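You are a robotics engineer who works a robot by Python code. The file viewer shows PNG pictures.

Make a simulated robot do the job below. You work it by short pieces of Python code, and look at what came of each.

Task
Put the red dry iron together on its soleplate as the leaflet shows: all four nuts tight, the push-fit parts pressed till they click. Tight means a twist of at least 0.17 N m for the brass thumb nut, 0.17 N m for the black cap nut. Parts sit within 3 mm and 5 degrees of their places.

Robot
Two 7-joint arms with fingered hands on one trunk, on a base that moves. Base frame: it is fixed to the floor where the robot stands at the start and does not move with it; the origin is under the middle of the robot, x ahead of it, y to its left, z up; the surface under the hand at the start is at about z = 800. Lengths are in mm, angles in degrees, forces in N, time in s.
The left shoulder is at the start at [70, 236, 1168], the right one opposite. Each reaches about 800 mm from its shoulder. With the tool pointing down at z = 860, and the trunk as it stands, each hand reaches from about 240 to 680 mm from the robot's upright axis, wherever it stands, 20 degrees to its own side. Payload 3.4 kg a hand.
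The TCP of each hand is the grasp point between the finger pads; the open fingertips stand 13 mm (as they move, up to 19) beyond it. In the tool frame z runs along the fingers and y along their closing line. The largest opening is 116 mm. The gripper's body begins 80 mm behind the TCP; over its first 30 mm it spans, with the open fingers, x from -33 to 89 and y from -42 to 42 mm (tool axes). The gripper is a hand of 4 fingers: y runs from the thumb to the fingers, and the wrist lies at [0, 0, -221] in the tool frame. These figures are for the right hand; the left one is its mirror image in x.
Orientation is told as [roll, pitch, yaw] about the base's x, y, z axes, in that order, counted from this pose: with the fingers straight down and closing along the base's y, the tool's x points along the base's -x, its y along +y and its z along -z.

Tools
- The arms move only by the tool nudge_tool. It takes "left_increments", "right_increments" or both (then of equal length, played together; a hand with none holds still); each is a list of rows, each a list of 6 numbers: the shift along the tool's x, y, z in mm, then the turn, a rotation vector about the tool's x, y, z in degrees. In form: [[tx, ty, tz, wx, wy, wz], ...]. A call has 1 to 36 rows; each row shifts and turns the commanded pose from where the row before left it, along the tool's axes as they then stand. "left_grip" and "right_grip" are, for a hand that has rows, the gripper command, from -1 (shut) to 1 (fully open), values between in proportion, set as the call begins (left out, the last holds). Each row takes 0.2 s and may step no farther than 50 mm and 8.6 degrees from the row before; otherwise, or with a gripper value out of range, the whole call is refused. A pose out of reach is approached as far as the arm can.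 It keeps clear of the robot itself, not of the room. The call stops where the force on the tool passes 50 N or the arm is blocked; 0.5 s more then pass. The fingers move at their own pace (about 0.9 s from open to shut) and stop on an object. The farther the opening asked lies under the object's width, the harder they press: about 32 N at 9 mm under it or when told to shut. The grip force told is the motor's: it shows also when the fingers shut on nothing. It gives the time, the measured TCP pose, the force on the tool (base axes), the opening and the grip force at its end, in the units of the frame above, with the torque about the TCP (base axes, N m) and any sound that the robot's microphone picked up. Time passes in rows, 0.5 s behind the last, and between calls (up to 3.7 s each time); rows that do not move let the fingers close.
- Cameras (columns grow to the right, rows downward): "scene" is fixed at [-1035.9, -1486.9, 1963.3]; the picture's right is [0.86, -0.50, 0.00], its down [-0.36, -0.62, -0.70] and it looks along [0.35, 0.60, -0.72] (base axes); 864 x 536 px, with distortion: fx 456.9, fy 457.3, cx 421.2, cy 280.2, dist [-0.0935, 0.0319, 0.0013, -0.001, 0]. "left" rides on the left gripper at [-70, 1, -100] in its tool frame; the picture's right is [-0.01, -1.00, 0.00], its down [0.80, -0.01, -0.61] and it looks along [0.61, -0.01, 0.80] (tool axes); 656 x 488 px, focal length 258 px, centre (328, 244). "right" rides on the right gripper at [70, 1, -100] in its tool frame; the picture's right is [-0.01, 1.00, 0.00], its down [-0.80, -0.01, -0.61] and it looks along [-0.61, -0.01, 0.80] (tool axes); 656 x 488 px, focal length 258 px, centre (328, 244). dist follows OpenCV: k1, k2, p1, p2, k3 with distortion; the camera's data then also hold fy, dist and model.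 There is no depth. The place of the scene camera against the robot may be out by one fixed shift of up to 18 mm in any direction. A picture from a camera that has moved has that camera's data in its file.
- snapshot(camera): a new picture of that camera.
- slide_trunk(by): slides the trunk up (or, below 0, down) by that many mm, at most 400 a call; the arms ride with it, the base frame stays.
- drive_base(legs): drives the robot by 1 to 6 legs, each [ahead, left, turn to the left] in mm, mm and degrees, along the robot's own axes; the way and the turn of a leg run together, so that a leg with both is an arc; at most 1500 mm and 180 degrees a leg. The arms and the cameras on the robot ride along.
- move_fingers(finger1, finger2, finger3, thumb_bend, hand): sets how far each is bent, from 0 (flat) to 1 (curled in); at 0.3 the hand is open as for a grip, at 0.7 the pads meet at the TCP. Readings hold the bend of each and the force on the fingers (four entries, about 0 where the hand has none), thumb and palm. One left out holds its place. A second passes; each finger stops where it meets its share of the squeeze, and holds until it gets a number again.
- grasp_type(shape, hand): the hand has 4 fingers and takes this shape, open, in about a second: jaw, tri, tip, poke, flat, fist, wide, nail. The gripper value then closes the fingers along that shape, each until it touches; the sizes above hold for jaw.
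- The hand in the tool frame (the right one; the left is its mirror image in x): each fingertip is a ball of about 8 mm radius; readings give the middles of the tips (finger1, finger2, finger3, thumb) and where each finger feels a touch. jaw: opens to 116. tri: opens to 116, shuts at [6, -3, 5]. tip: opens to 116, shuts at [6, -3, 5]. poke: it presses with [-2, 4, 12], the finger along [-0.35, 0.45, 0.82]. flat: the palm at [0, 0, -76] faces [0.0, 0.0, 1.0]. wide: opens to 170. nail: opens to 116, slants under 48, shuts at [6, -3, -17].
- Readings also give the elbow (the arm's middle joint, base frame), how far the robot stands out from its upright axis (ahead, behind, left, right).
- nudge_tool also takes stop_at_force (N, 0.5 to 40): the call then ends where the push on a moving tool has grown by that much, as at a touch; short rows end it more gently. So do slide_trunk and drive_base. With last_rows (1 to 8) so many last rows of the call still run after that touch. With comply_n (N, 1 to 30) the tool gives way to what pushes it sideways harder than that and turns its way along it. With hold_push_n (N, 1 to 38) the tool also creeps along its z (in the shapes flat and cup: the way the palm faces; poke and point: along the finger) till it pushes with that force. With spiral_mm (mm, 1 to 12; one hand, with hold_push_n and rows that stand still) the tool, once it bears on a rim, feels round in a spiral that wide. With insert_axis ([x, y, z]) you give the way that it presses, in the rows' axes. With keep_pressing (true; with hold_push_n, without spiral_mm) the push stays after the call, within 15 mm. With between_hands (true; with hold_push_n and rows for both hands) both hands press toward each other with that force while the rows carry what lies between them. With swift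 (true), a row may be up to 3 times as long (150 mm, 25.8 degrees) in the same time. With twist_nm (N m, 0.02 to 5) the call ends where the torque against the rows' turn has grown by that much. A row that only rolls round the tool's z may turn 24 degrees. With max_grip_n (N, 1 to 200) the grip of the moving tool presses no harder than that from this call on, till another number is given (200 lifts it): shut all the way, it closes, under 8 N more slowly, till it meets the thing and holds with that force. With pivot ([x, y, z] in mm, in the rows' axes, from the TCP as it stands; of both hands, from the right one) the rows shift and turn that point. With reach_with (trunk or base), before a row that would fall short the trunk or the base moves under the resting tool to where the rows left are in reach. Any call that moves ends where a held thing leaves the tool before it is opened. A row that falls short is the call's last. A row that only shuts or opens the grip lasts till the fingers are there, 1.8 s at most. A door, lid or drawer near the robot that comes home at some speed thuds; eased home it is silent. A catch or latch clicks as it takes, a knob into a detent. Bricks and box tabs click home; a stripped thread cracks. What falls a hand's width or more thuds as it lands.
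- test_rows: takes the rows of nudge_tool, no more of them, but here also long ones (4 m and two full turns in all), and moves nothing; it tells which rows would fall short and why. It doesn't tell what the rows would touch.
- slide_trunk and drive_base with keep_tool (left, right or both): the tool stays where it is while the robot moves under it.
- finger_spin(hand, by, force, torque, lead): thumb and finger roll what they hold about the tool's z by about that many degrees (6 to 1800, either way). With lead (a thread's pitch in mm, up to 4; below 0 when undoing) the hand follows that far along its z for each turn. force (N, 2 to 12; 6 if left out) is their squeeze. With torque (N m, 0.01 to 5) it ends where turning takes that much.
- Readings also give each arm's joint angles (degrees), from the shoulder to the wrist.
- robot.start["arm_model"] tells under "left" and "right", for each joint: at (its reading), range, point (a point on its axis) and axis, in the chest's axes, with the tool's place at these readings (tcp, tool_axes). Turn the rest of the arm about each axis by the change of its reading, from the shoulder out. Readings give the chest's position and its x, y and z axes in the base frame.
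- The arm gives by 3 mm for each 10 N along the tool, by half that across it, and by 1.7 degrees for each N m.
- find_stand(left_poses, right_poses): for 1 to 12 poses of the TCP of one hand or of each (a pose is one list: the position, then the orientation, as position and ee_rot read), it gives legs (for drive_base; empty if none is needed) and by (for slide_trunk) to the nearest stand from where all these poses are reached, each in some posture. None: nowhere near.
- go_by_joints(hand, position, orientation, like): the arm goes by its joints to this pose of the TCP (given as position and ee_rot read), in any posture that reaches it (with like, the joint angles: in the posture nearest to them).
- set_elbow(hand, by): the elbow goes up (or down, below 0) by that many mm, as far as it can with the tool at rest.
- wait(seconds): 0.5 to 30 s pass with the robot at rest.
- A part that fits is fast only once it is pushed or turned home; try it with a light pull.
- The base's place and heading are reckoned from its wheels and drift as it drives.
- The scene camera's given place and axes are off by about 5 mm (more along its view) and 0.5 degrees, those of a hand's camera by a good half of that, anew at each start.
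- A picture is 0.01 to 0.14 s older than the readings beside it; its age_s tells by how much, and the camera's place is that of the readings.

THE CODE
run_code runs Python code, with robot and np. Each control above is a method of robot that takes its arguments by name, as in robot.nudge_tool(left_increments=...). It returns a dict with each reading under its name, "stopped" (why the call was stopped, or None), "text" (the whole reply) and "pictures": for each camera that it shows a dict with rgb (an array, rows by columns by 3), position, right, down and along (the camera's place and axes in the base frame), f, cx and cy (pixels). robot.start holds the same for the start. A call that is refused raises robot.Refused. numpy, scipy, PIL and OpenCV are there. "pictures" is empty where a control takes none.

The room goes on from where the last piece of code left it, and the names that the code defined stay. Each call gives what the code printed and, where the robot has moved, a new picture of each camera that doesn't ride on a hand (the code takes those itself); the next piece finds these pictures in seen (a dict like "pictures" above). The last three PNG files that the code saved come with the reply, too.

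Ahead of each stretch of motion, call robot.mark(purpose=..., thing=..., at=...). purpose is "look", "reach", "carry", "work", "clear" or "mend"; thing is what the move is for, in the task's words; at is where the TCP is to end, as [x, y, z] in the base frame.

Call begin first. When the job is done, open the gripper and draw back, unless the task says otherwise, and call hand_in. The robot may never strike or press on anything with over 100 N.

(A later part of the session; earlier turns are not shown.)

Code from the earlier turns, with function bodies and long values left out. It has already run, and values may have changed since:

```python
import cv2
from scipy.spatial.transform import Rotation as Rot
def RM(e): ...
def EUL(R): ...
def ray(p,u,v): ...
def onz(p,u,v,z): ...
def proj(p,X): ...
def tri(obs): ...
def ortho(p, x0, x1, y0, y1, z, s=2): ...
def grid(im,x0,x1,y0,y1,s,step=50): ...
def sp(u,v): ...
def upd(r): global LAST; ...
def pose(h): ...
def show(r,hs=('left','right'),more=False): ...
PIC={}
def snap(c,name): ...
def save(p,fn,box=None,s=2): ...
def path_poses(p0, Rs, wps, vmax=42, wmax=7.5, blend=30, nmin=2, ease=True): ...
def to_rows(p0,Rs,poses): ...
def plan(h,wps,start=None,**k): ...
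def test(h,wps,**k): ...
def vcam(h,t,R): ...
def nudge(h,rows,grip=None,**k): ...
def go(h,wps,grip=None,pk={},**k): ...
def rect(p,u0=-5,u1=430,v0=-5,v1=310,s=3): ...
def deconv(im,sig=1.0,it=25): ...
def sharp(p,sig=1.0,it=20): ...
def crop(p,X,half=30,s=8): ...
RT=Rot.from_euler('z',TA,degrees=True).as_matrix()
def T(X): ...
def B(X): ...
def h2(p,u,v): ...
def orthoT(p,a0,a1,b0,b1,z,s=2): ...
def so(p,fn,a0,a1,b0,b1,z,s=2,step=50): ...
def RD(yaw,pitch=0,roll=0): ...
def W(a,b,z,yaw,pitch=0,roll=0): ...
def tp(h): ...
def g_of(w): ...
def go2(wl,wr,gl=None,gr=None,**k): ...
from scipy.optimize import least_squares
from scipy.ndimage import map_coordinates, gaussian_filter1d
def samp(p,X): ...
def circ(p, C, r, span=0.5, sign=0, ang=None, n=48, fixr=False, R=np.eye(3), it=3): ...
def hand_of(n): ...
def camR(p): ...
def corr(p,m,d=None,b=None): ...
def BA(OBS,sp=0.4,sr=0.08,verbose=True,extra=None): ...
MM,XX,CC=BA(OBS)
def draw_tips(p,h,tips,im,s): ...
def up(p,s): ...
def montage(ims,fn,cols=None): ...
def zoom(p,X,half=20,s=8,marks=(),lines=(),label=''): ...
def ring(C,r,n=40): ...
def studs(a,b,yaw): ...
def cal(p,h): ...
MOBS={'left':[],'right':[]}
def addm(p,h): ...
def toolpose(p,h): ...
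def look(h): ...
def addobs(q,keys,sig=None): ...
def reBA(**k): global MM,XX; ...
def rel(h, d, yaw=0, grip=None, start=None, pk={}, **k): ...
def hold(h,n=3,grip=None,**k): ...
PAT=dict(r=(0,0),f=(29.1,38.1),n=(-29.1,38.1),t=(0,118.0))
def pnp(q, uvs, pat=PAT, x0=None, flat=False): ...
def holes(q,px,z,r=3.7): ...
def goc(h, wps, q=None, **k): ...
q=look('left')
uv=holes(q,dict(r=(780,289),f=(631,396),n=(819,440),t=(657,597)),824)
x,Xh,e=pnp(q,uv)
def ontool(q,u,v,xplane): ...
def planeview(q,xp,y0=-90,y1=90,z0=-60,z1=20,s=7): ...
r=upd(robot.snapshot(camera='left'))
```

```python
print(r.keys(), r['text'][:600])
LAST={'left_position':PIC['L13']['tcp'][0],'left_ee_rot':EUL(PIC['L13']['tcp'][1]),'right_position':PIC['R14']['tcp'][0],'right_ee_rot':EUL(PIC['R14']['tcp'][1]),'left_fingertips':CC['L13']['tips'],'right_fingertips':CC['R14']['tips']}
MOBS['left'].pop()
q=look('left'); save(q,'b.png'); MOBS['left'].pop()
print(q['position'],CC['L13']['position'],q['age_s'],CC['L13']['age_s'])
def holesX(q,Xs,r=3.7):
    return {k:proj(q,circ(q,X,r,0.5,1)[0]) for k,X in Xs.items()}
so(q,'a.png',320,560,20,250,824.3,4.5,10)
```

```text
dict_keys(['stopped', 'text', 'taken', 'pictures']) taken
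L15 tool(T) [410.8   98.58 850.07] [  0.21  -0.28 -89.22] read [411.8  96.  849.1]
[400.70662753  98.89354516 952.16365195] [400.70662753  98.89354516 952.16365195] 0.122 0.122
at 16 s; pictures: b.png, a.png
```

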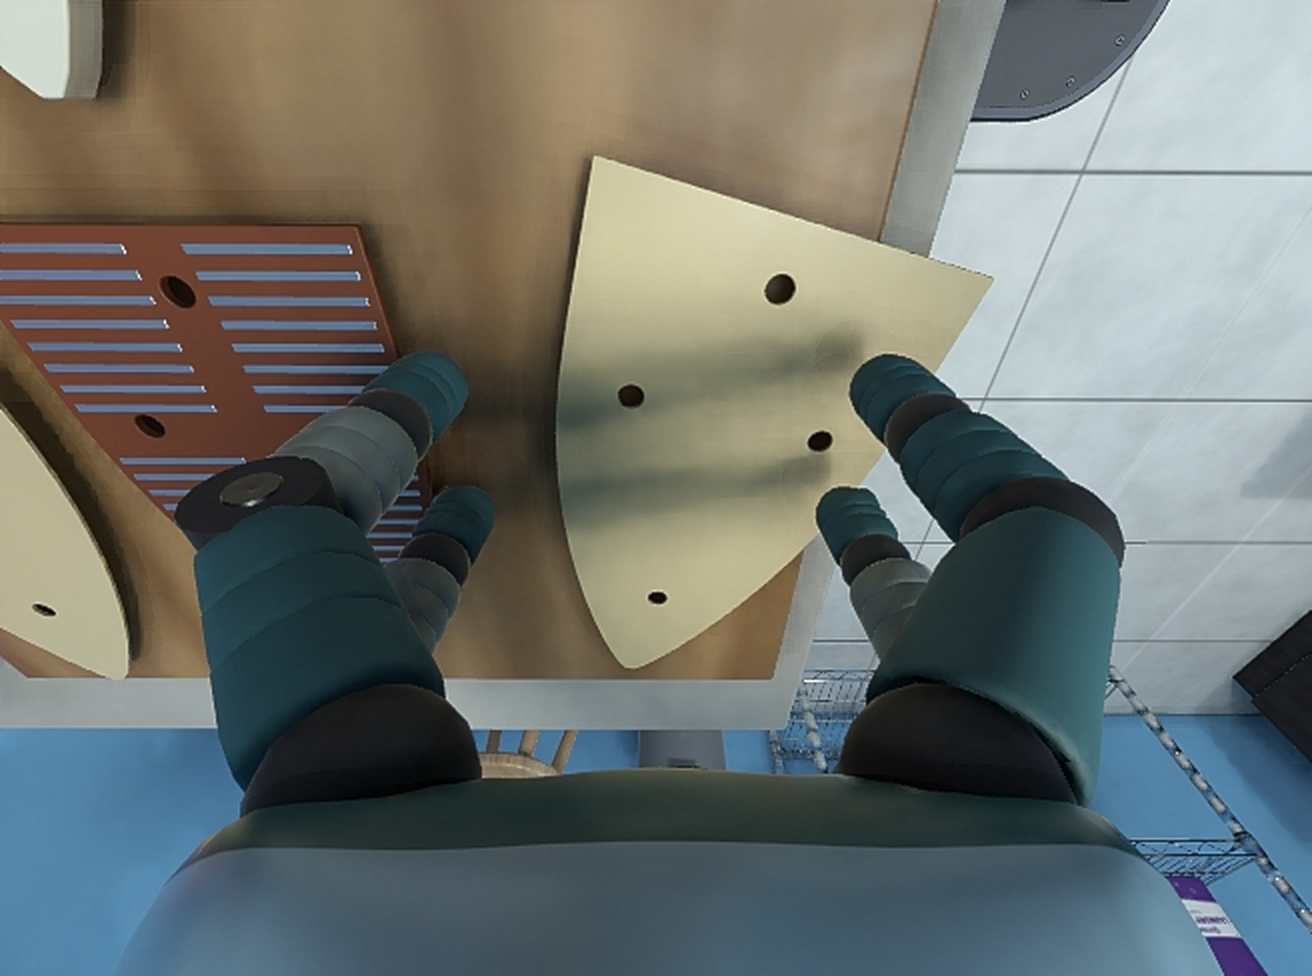

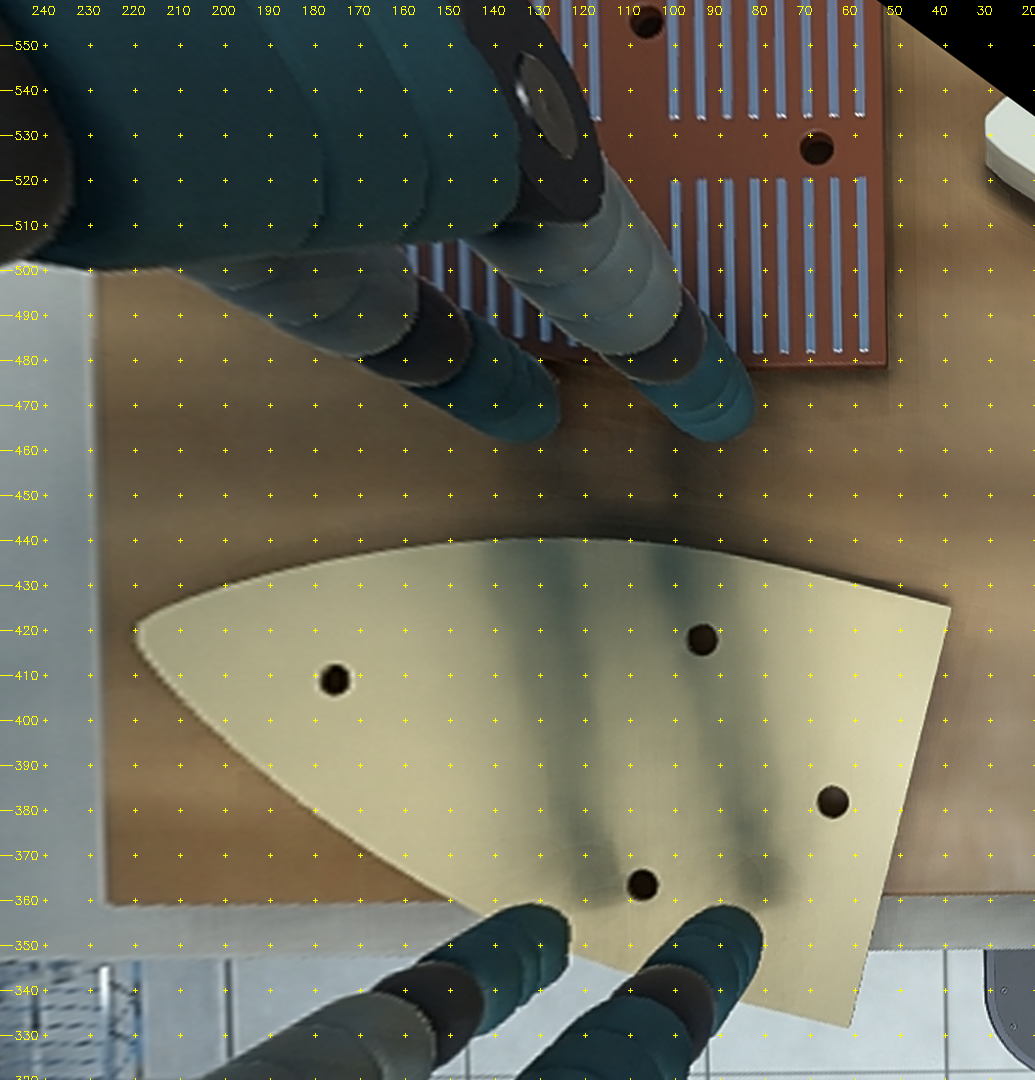

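```python
_plan=plan
def plan(h,wps,start=None,settle=0,**k):
    return _plan(h,wps,start=start,**k)+[[0.]*6]*settle
test('left',[W(389.8,100,846,-103.8),W(389.8,100,824,-103.8),W(389.8,100,835,-103.8),W(420,70,900,-100)])
```

```text
every row is in reach
left fingertips at the last pose, as now bent (base frame): [[452.0, 123.0, 896.0], [452.0, 161.0, 895.0], [349.0, 161.0, 894.0], [349.0, 123.0, 895.0]]
at 16 s; pictures: scene
```

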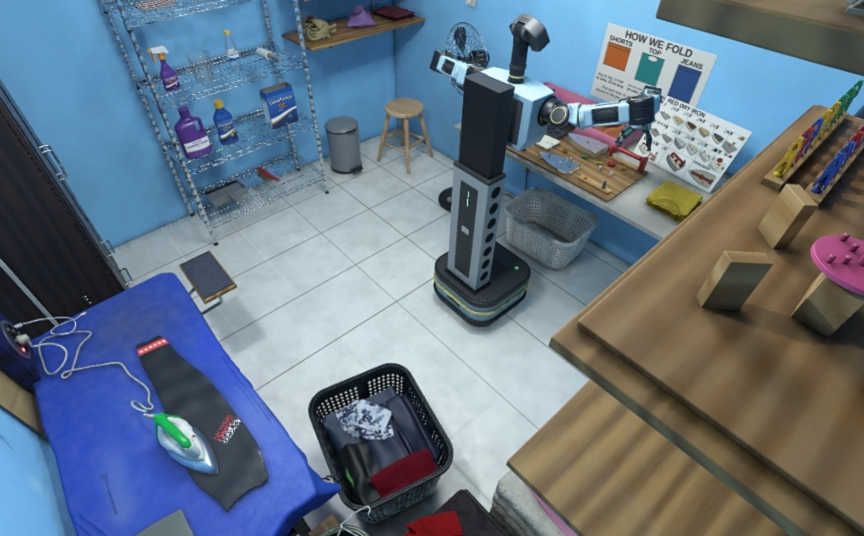

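```python
robot.mark(purpose='mend',thing='first mica sheet',at=B([389.8,100,824]).round().tolist())
r=go('left',[W(389.8,100,844,-103.8)],grip=g_of(108),pk=dict(settle=1)); show(r,['left'],True)
q=look('left'); save(q,'a.png')
def patX(x,pat=PAT):
    ks=list(pat); Pm=np.array([[*pat[k],0] for k in ks])
    return dict(zip(ks,B(np.array(x[:3])+Pm@Rot.from_euler('zxy',x[3:6],degrees=True).as_matrix().T)))
def fitplate(q,x0,pat=PAT,r=3.7,keys=None,span=0.7,flat=False):
    x=np.array(x0,float)
    for i in range(2):
        Xs=patX(x,pat); uv={}; info=''
        for k in keys or pat:
            rk=r[k] if isinstance(r,dict) else r
            C,rr,e=circ(q,Xs[k],rk,span if i==0 else 0.4,1); uv[k]=proj(q,C); info+=' %s r%.2f e%.2f'%(k,rr,e)
        x,Xh,e=pnp(q,uv,pat,x,flat)
    t,R=q['tool']; print('plate',x.round(2),'res %.2f'%e,info,'| in tool',(R.T@(B(x[:3])-t)).round(2))
    return x
x=fitplate(q,[380.7,63,824.3,-13.8,0,0])
```

```text
t 17.3 stopped: None
  left pos [366.2, 166.9, 843.4] rot [-0.1, 0.3, -94.2] F [0.2, 0.1, 0.1] T [0.01, -0.02, 0.0] w 107.3 gf 0.0
    tips [[-19.1, 61.8, 4.4], [18.8, 62.3, 4.4], [19.1, -61.9, 5.0], [-18.2, -62.1, 4.0]] ff [0.1, 0.0, 0.0, 0.1, 0.0, 0.0] q [71.4, 90.0, -98.3, 143.9, -112.5, 74.7, -137.1]
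  | left joints allow a turn about the tool's z of: [30.0, -310.0]
L16 tool(T) [390.64 102.81 843.5 ] [  -0.1     0.29 -104.11] read [389.3 102.1 843.4]
plate [380.92  67.46 815.25 -16.29   0.37  -6.86] res 1.58  r r4.12 e0.65 f r3.27 e0.61 n r3.84 e0.06 t r3.65 e0.16 | in tool [-36.79  -0.76  28.07]
at 17 s; pictures: scene, a.png
```

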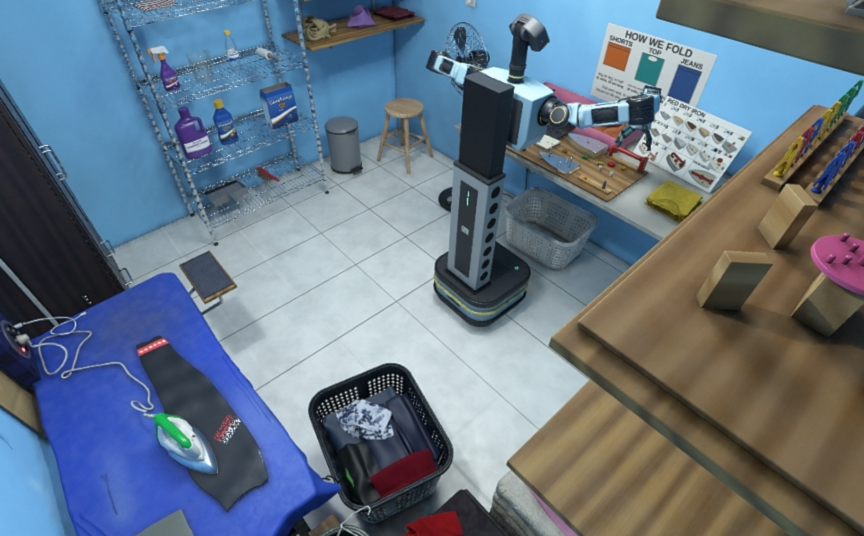

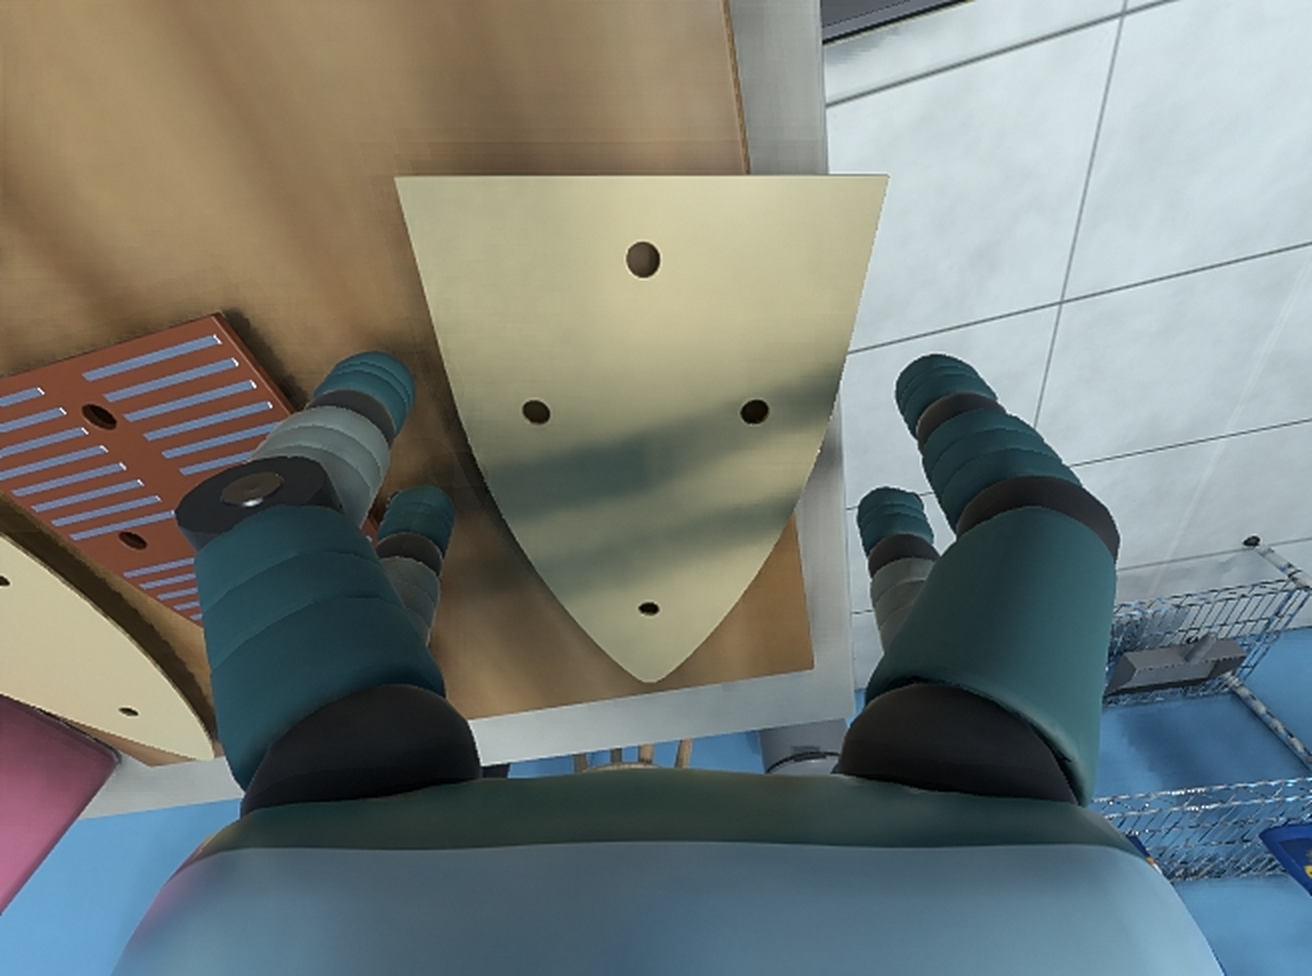

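```python
def coarse(q,X,r,search=6,sign=1):
    s=4; h=search+r*1.7+1; g=np.arange(-h,h+1e-6,1/s); U,V=np.meshgrid(g,g)
    im=samp(q,X+np.stack([U,V,0*U],-1)).sum(-1).astype(np.float32)
    k=np.arange(-int(r*1.6*s),int(r*1.6*s)+1)/s; D=np.hypot(*np.meshgrid(k,k))
    K=(D>r*1.1)*(D<r*1.6)*1.0; K/=K.sum(); K2=(D<r*0.9)*1.0; K-=K2/K2.sum()
    sc=cv2.filter2D(np.log(im+30),-1,K.astype(np.float32))*sign; sc[np.hypot(U,V)>search]=-1e9
    i=np.unravel_index(sc.argmax(),sc.shape); return X+[U[i],V[i],0]
def fitplate(q,x0,pat=PAT,r=3.7,keys=None,search=6,flat=False,quiet=False):
    x=np.array(x0,float)
    for i in range(2):
        Xs=patX(x,pat); uv={}; info=''
        for k in keys or pat:
            rk=r[k] if isinstance(r,dict) else r
            C=coarse(q,Xs[k],rk,search) if i==0 else Xs[k]
            C,rr,e=circ(q,C,rk,0.35,1); uv[k]=proj(q,C); info+=' %s r%.2f e%.2f'%(k,rr,e)
        x,Xh,e=pnp(q,uv,pat,x,flat)
    t,R=q['tool']
    if not quiet: print('plate',x.round(2),'res %.2f'%e,info,'| in tool',(R.T@(B(x[:3])-t)).round(2))
    return x
x=fitplate(q,[380.7,63,824.3,-13.8,0,0])
```

```text
plate [384.02  62.16 822.94 -13.66   0.36   0.18] res 0.08  r r3.75 e0.04 f r3.60 e0.09 n r3.67 e0.07 t r3.56 e0.16 | in tool [-41.14   3.52  20.35]
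at 17 s; pictures: none, as the robot has not moved
```

```python
def grasp_pose(x,s,z):
    Q=Rot.from_euler('z',x[3],degrees=True).as_matrix()
    c=np.array([x[0],x[1],0])+Q@[0,s,0]; return c[0],c[1],z,x[3]-90
a,b,z,yw=grasp_pose(x,38,x[2]-0.5)
r=goc('left',[W(a,b,z+16,yw),W(a,b,z,yw)],q,pk=dict(vmax=6,blend=3),stop_at_force=3); show(r,['left'],True)
q=look('left'); x=fitplate(q,x)
```

```text
t 18.9 stopped: None
  left pos [369.4, 162.4, 822.7] rot [0.4, 0.0, -93.7] F [-0.5, -0.6, 2.3] T [-0.01, -0.09, 0.0] w 107.3 gf 0.2
    tips [[-19.1, 61.8, 4.4], [18.8, 62.3, 4.4], [19.1, -61.9, 5.0], [-18.2, -62.1, 4.0]] ff [0.7, 1.0, 0.0, 0.0, 0.0, 0.0] q [68.8, 87.4, -100.0, 141.7, -116.4, 71.8, -134.9]
  | left joints allow a turn about the tool's z of: [30.0, -300.0]
L17 tool(T) [391.68  97.53 823.82] [   0.48    0.03 -103.55] read [391.7  97.2 822.7]
plate [382.17  61.45 823.52 -13.66   0.37   0.11] res 0.13  r r3.74 e0.03 f r3.37 e0.10 n r3.65 e0.08 t r3.58 e0.13 | in tool [-37.31  -0.8    0.28]
at 19 s; pictures: scene
```

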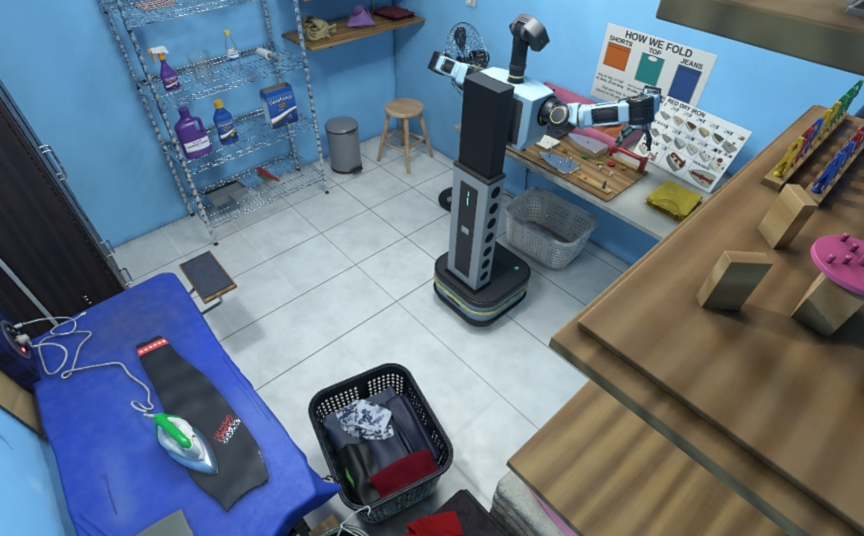

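```python
def touch(h): print('   touch',LAST.get(h+'_touch'),'mean F',LAST.get(h+'_mean force'))
r=nudge('left',[[0,0,-0.4,0,0,0]],grip=g_of(93),max_grip_n=4); r=hold('left',3); show(r,['left'],True); touch('left')
q=look('left'); x=fitplate(q,x)
if r['left_finger_force']>2:
    r=nudge('left',[[0,0,-1.5,0,0,0],[0,0,-2.5,0,0,0],[0,0,-2,0,0,0],[0]*6]); show(r,['left'],True); touch('left')
    q=look('left'); x[2]+=6; x=fitplate(q,x); save(q,'a.png')
```

```text
t 20.7 stopped: None
  left pos [369.7, 162.4, 822.8] rot [0.6, 0.0, -93.7] F [2.1, 0.4, 3.3] T [0.04, -0.18, -0.01] w 94.5 gf 4.2
    tips [[-19.0, 57.2, 4.1], [18.6, 54.8, 5.2], [20.1, -54.3, 6.0], [-19.2, -55.4, 5.0]] ff [4.8, 3.7, 1.6, 0.0, 4.0, 0.0] q [68.8, 87.5, -100.0, 141.9, -116.7, 71.7, -134.8]
  | left joints allow a turn about the tool's z of: [30.0, -300.0]
   touch [[-19.1, 51.9, 1.9], [18.5, 55.1, 8.4], [16.8, -46.4, 0.0], [-18.5, -49.3, 0.4]] mean F [1.39, 0.16, 2.47]
L18 tool(T) [392.09  98.56 823.64] [   0.61    0.12 -103.52] read [391.9  97.1 822.8]
plate [385.29  62.1  824.04 -12.54   0.28   0.19] res 0.10  r r3.73 e0.04 f r3.41 e0.12 n r3.60 e0.09 t r3.53 e0.10 | in tool [-37.04   1.92  -0.46]
t 21.9 stopped: None
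  left pos [367.9, 162.8, 829.4] rot [0.3, 0.1, -93.8] F [-0.5, -1.1, -0.7] T [0.0, 0.0, -0.02] w 95.0 gf 4.7
    tips [[-19.0, 56.1, 5.2], [19.0, 54.4, 4.9], [20.1, -54.3, 6.0], [-19.2, -55.4, 5.0]] ff [4.5, 2.4, 1.9, 0.1, 4.9, 0.0] q [69.3, 88.1, -99.2, 142.3, -115.2, 72.6, -135.3]
  | left joints allow a turn about the tool's z of: [30.0, -300.0]
   touch [[-19.2, 50.8, 0.9], [18.1, 47.4, 1.3], [17.3, -46.6, -0.3], [-17.9, -49.3, 0.1]] mean F None
L19 tool(T) [391.06  99.35 828.88] [   0.35    0.1  -103.49] read [390.2  97.8 829.4]
plate [384.09  63.09 829.56 -12.37  -0.49   0.76] res 0.17  r r3.70 e0.05 f r3.33 e0.11 n r3.62 e0.10 t r3.50 e0.12 | in tool [-36.89   1.69  -0.73]
at 22 s; pictures: scene, a.png
```

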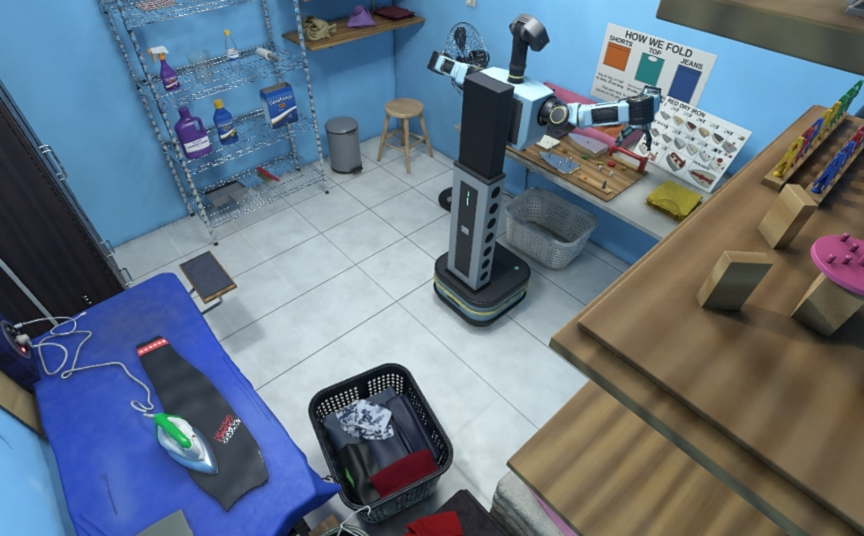

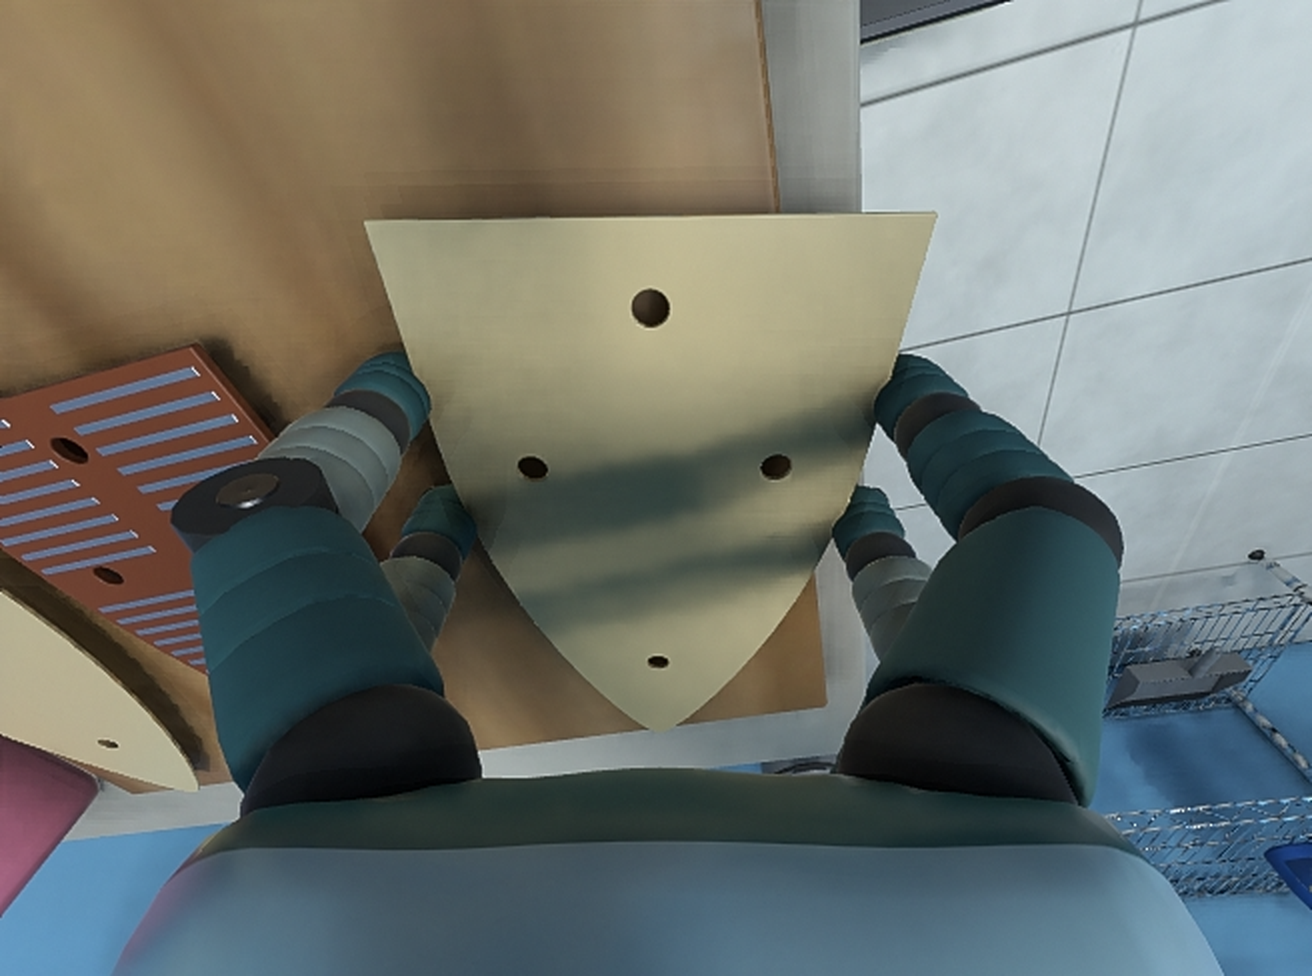

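```python
def XR(x): return B(x[:3]),RT@Rot.from_euler('zxy',x[3:6],degrees=True).as_matrix()
def tool_for(q,x,xd):
    t,R=q['tool']; p,Q=XR(np.array(x,float)); pd,Qd=XR(np.array(xd,float)); D=Qd@Q.T
    return pd+D@(t-p),D@R
def plate_at(q0,x0,q1):
    t0,Ra=q0['tool']; t1,Rb=q1['tool']; p,Q=XR(np.array(x0,float)); D=Rb@Ra.T
    return np.r_[T(t1+D@(p-t0)),Rot.from_matrix(RT.T@D@Q).as_euler('zxy',degrees=True)]
SOLE=np.array([442.0,-348.3,819.5,1.15,0,0])
robot.mark(purpose='carry',thing='first mica sheet',at=B([441.6,-310,832]).round().tolist())
tg=tool_for(q,x,[442,-348.3,883,1.15,0,0]); print(T(tg[0]),EUL(RT.T@tg[1]))
q0,x0=q,x
r=goc('left',[W(396,98,842,-103),W(432,55,893,-97),(tg[0]+B([0,50,14]),tg[1]),tg],q,pk=dict(vmax=30,blend=20,settle=1)); show(r,['left'],True); touch('left')
q=look('left'); save(q,'a.png'); x=fitplate(q,plate_at(q0,x0,q))
```

```text
[ 440.29940662 -311.40725959  882.72085437] [  0.97363835   0.75171516 -89.96758584]
t 26.6 stopped: None
  left pos [488.5, -232.3, 884.3] rot [0.7, 0.6, -80.1] F [-0.5, 1.0, -0.8] T [0.0, -0.02, 0.01] w 95.3 gf 4.0
    tips [[-19.0, 56.1, 5.2], [19.2, 54.4, 4.7], [20.1, -54.3, 6.0], [-19.2, -55.4, 5.0]] ff [4.2, 2.0, 1.8, 0.0, 4.5, 0.0] q [79.2, -7.2, -92.1, 89.6, -101.5, 89.6, -82.9]
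  | left joints allow a turn about the tool's z of: [90.0, -270.0]
   touch [[-18.8, 50.6, -0.2], [18.1, 47.5, 2.3], [18.2, -47.0, 1.4], [-17.4, -49.6, -0.1]] mean F None
L20 tool(T) [ 441.67 -311.66  884.96] [  0.73   0.48 -89.97] read [ 441.8 -312.1  884.3]
plate [ 443.72 -350.57  891.09    0.84   -2.77   -1.4 ] res 1.93  r r3.58 e0.04 f r3.35 e0.54 n r3.55 e0.18 t r3.58 e0.05 | in tool [-38.86   2.12  -6.42]
at 27 s; pictures: scene, a.png
```

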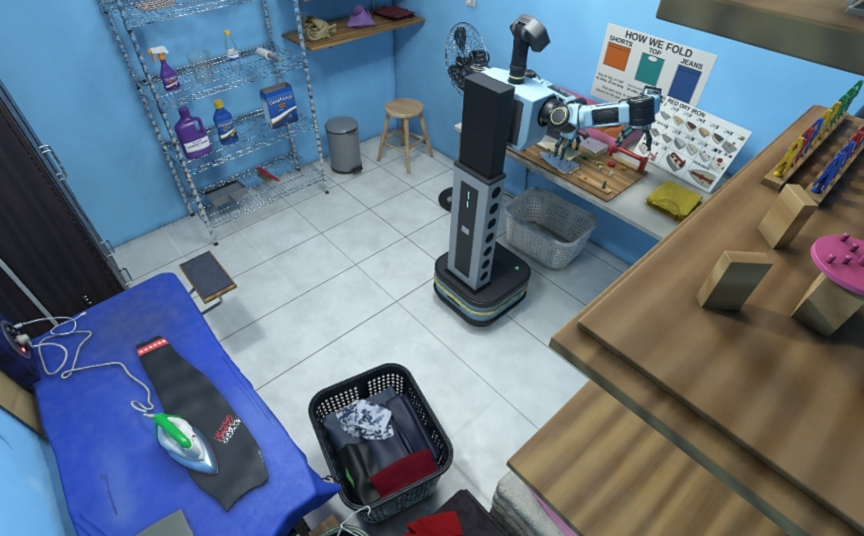

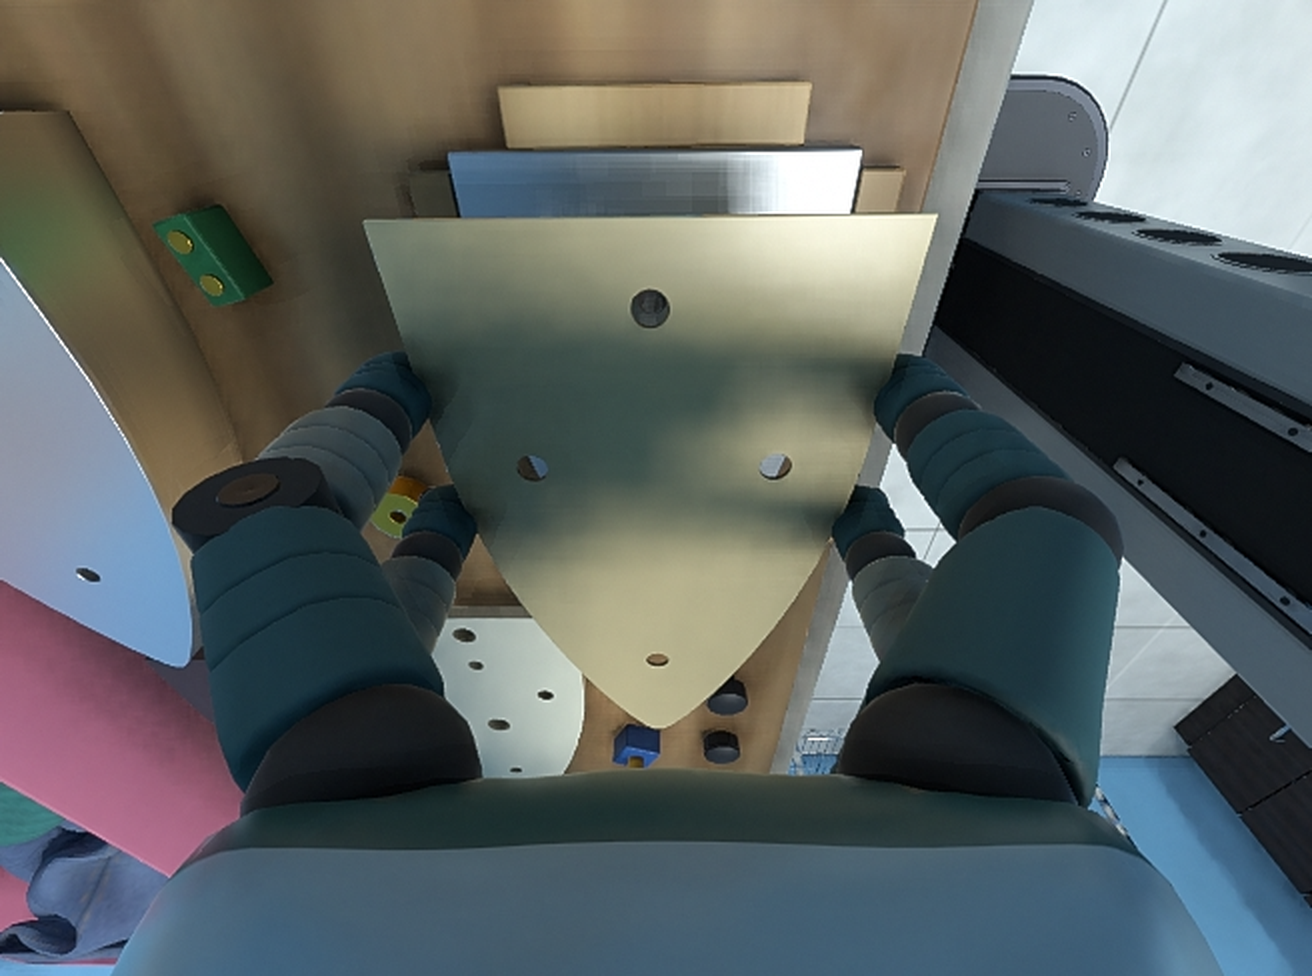

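```python
xg=plate_at(q0,x0,q); print(xg.round(2))
def fitplate2(q,x0,pat=PAT,r=3.7,keys=None,flat=False,span=0.25):
    x=np.array(x0,float)
    for i in range(2):
        Xs=patX(x,pat); uv={}; info=''
        for k in keys or pat:
            rk=r[k] if isinstance(r,dict) else r
            C,rr,e=circ(q,Xs[k],rk,span,0,it=2); uv[k]=proj(q,C); info+=' %s r%.2f e%.2f'%(k,rr,e)
        x,Xh,e=pnp(q,uv,pat,x,flat)
    t,R=q['tool']; print('plate',x.round(2),'res %.2f'%e,info,'| in tool',(R.T@(B(x[:3])-t)).round(2))
    return x
x=fitplate2(q,xg)
def edge_pts(q,A,Bp,n=20,w=3,trim=0.1):
    # strongest colour edge across the segment A-B (world points); returns refined world points at the same height
    d=Bp-A; d/=np.linalg.norm(d); nn=np.cross([0,0,1.],d); rr=np.linspace(-w,w,61)
    C=A+np.outer(np.linspace(trim,1-trim,n),Bp-A)
    v=samp(q,C[:,None,:]+rr[None,:,None]*nn); s=np.linalg.norm(gaussian_filter1d(v,2.5,axis=1,order=1,mode='nearest'),axis=-1)
    i0=s.argmax(1); wt=np.maximum(s-0.6*s.max(1,keepdims=True),0)*(abs(np.arange(61)[None]-i0[:,None])<10)+1e-9
    return C+((wt*rr).sum(1)/wt.sum(1))[:,None]*nn
def line_b(pts):
    Pt=T(pts); f=least_squares(lambda c:Pt[:,1]-c[0]-c[1]*(Pt[:,0]-442),[Pt[:,1].mean(),0],loss='soft_l1',f_scale=0.1)
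    return f.x[0],np.degrees(np.arctan(f.x[1])),np.median(abs(f.fun))
print('corners',T(onz(q,448.5/2-.25,152/2-.25,819.5)),T(onz(q,862/2-.25,148.5/2-.25,819.5)))
print('sole rear edge',line_b(edge_pts(q,onz(q,448.5/2-.25,152/2-.25,819.5),onz(q,862/2-.25,148.5/2-.25,819.5),w=1.5)))
Xs=patX(x)
im1=zoom(q,Xs['r'],14,24,lines=[ring(Xs['r'],3.7),ring(B([442,-348.3,874.5]),1.7),ring(B([442,-348.3,868]),3)])
g=zoom(dict(q,rgb=np.clip(q['rgb']*2.2,0,255).astype(np.uint8)),Xs['r'],14,24)
montage([im1,g],'a.png'); so(q,'b.png',375,510,-395,-330,819.5,9,5)
```

```text
[ 443.37 -348.55  885.41    1.15   -0.27    0.24]
plate [ 443.39 -348.65  886.26    1.13   -1.     -0.52] res 0.24  r r3.76 e0.05 f r3.71 e0.11 n r3.65 e0.12 t r3.64 e0.07 | in tool [-36.97   1.72  -1.58]
corners [ 499.83250436 -368.22769162  819.5       ] [ 387.75430139 -369.79008341  819.5       ]
sole rear edge (np.float64(-368.9154808362095), np.float64(0.056265916228872045), np.float64(0.4037569637352383))
at 27 s; pictures: a.png, b.png
```

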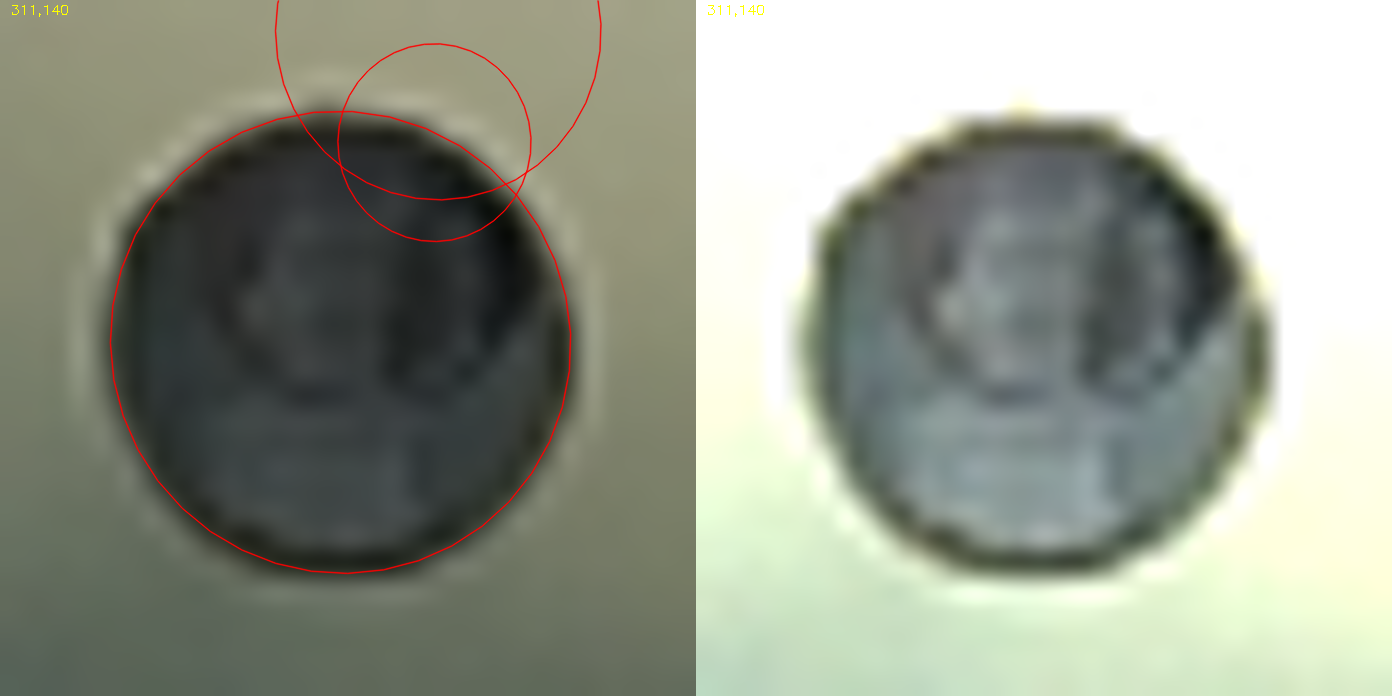

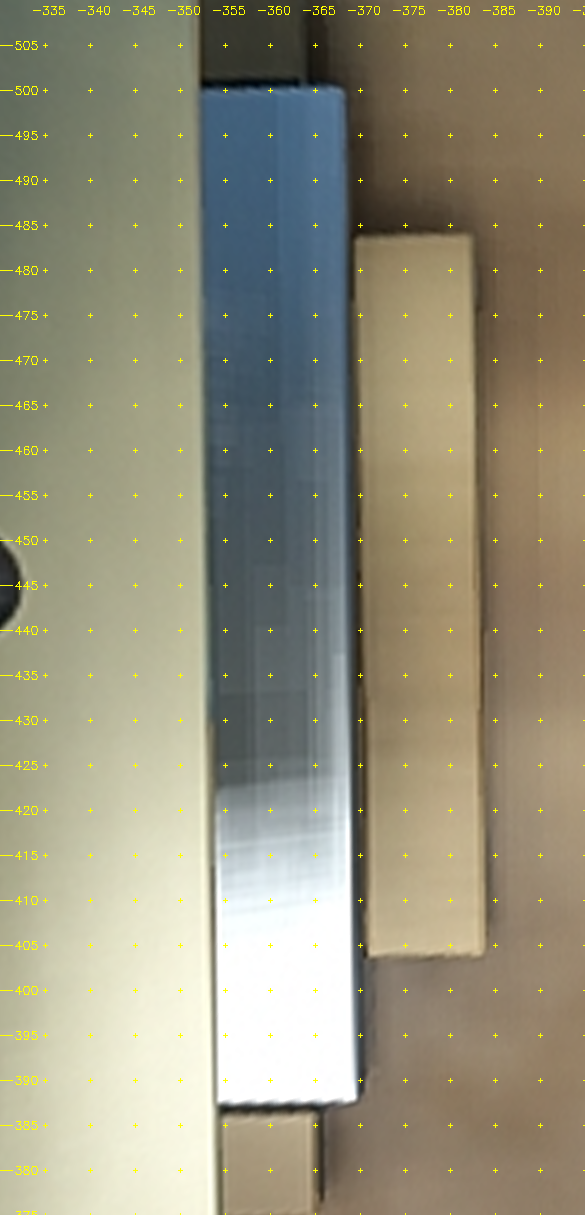

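```python
qa,xa=q,x
tg=tool_for(q,x,[443.6,-347.9,880.5,1.1,-0.3,0]); print(T(tg[0]),EUL(RT.T@tg[1]))
r=goc('left',[tg],q,pk=dict(vmax=3,settle=1),stop_at_force=2); show(r,['left'],True); touch('left')
q=look('left'); save(q,'b.png'); x=fitplate2(q,plate_at(qa,xa,q))
def bright(q,k=2.2): return dict(q,rgb=np.clip(q['rgb'].astype(float)*k,0,255).astype(np.uint8))
Xs=patX(x)
montage([zoom(bright(q),Xs['r'],14,24,lines=[ring(Xs['r'],3.7)]),zoom(q,Xs['t'],14,24)],'a.png')
qr=look('right'); save(qr,'c.png',(440,100,656,300),5)
```

```text
[ 441.88666049 -310.90291237  879.67738755] [  0.20975466   1.18391921 -89.99614068]
t 27.8 stopped: None
  left pos [489.9, -231.9, 879.2] rot [0.4, 1.2, -80.2] F [-0.3, 0.3, -0.2] T [-0.02, 0.02, 0.04] w 95.3 gf 3.5
    tips [[-19.0, 56.1, 5.2], [19.2, 54.4, 4.7], [20.1, -54.3, 6.0], [-19.2, -55.4, 5.0]] ff [4.2, 1.9, 1.7, 0.0, 4.5, 0.0] q [78.9, -7.7, -92.8, 88.4, -101.5, 89.7, -83.6]
  | left joints allow a turn about the tool's z of: [80.0, -270.0]
   touch [[-19.5, 50.2, 1.0], [17.9, 48.1, 1.8], [17.9, -47.6, 0.9], [-17.3, -49.2, -0.2]] mean F None
L21 tool(T) [ 442.79 -310.82  879.61] [  0.63   1.2  -90.01] read [ 443.3 -311.9  879.2]
plate [ 444.5  -347.56  879.89    1.11   -0.05   -0.92] res 0.32  r r3.80 e0.05 f r3.72 e0.12 n r3.50 e0.20 t r3.66 e0.08 | in tool [-36.72   1.72  -1.03]
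R22 tool(T) [ 559.85 -556.79  992.08] [ 0.15 -0.36 39.91] read [ 558.3 -557.2  992.1]
at 28 s; pictures: scene, b.png, a.png, c.png
```

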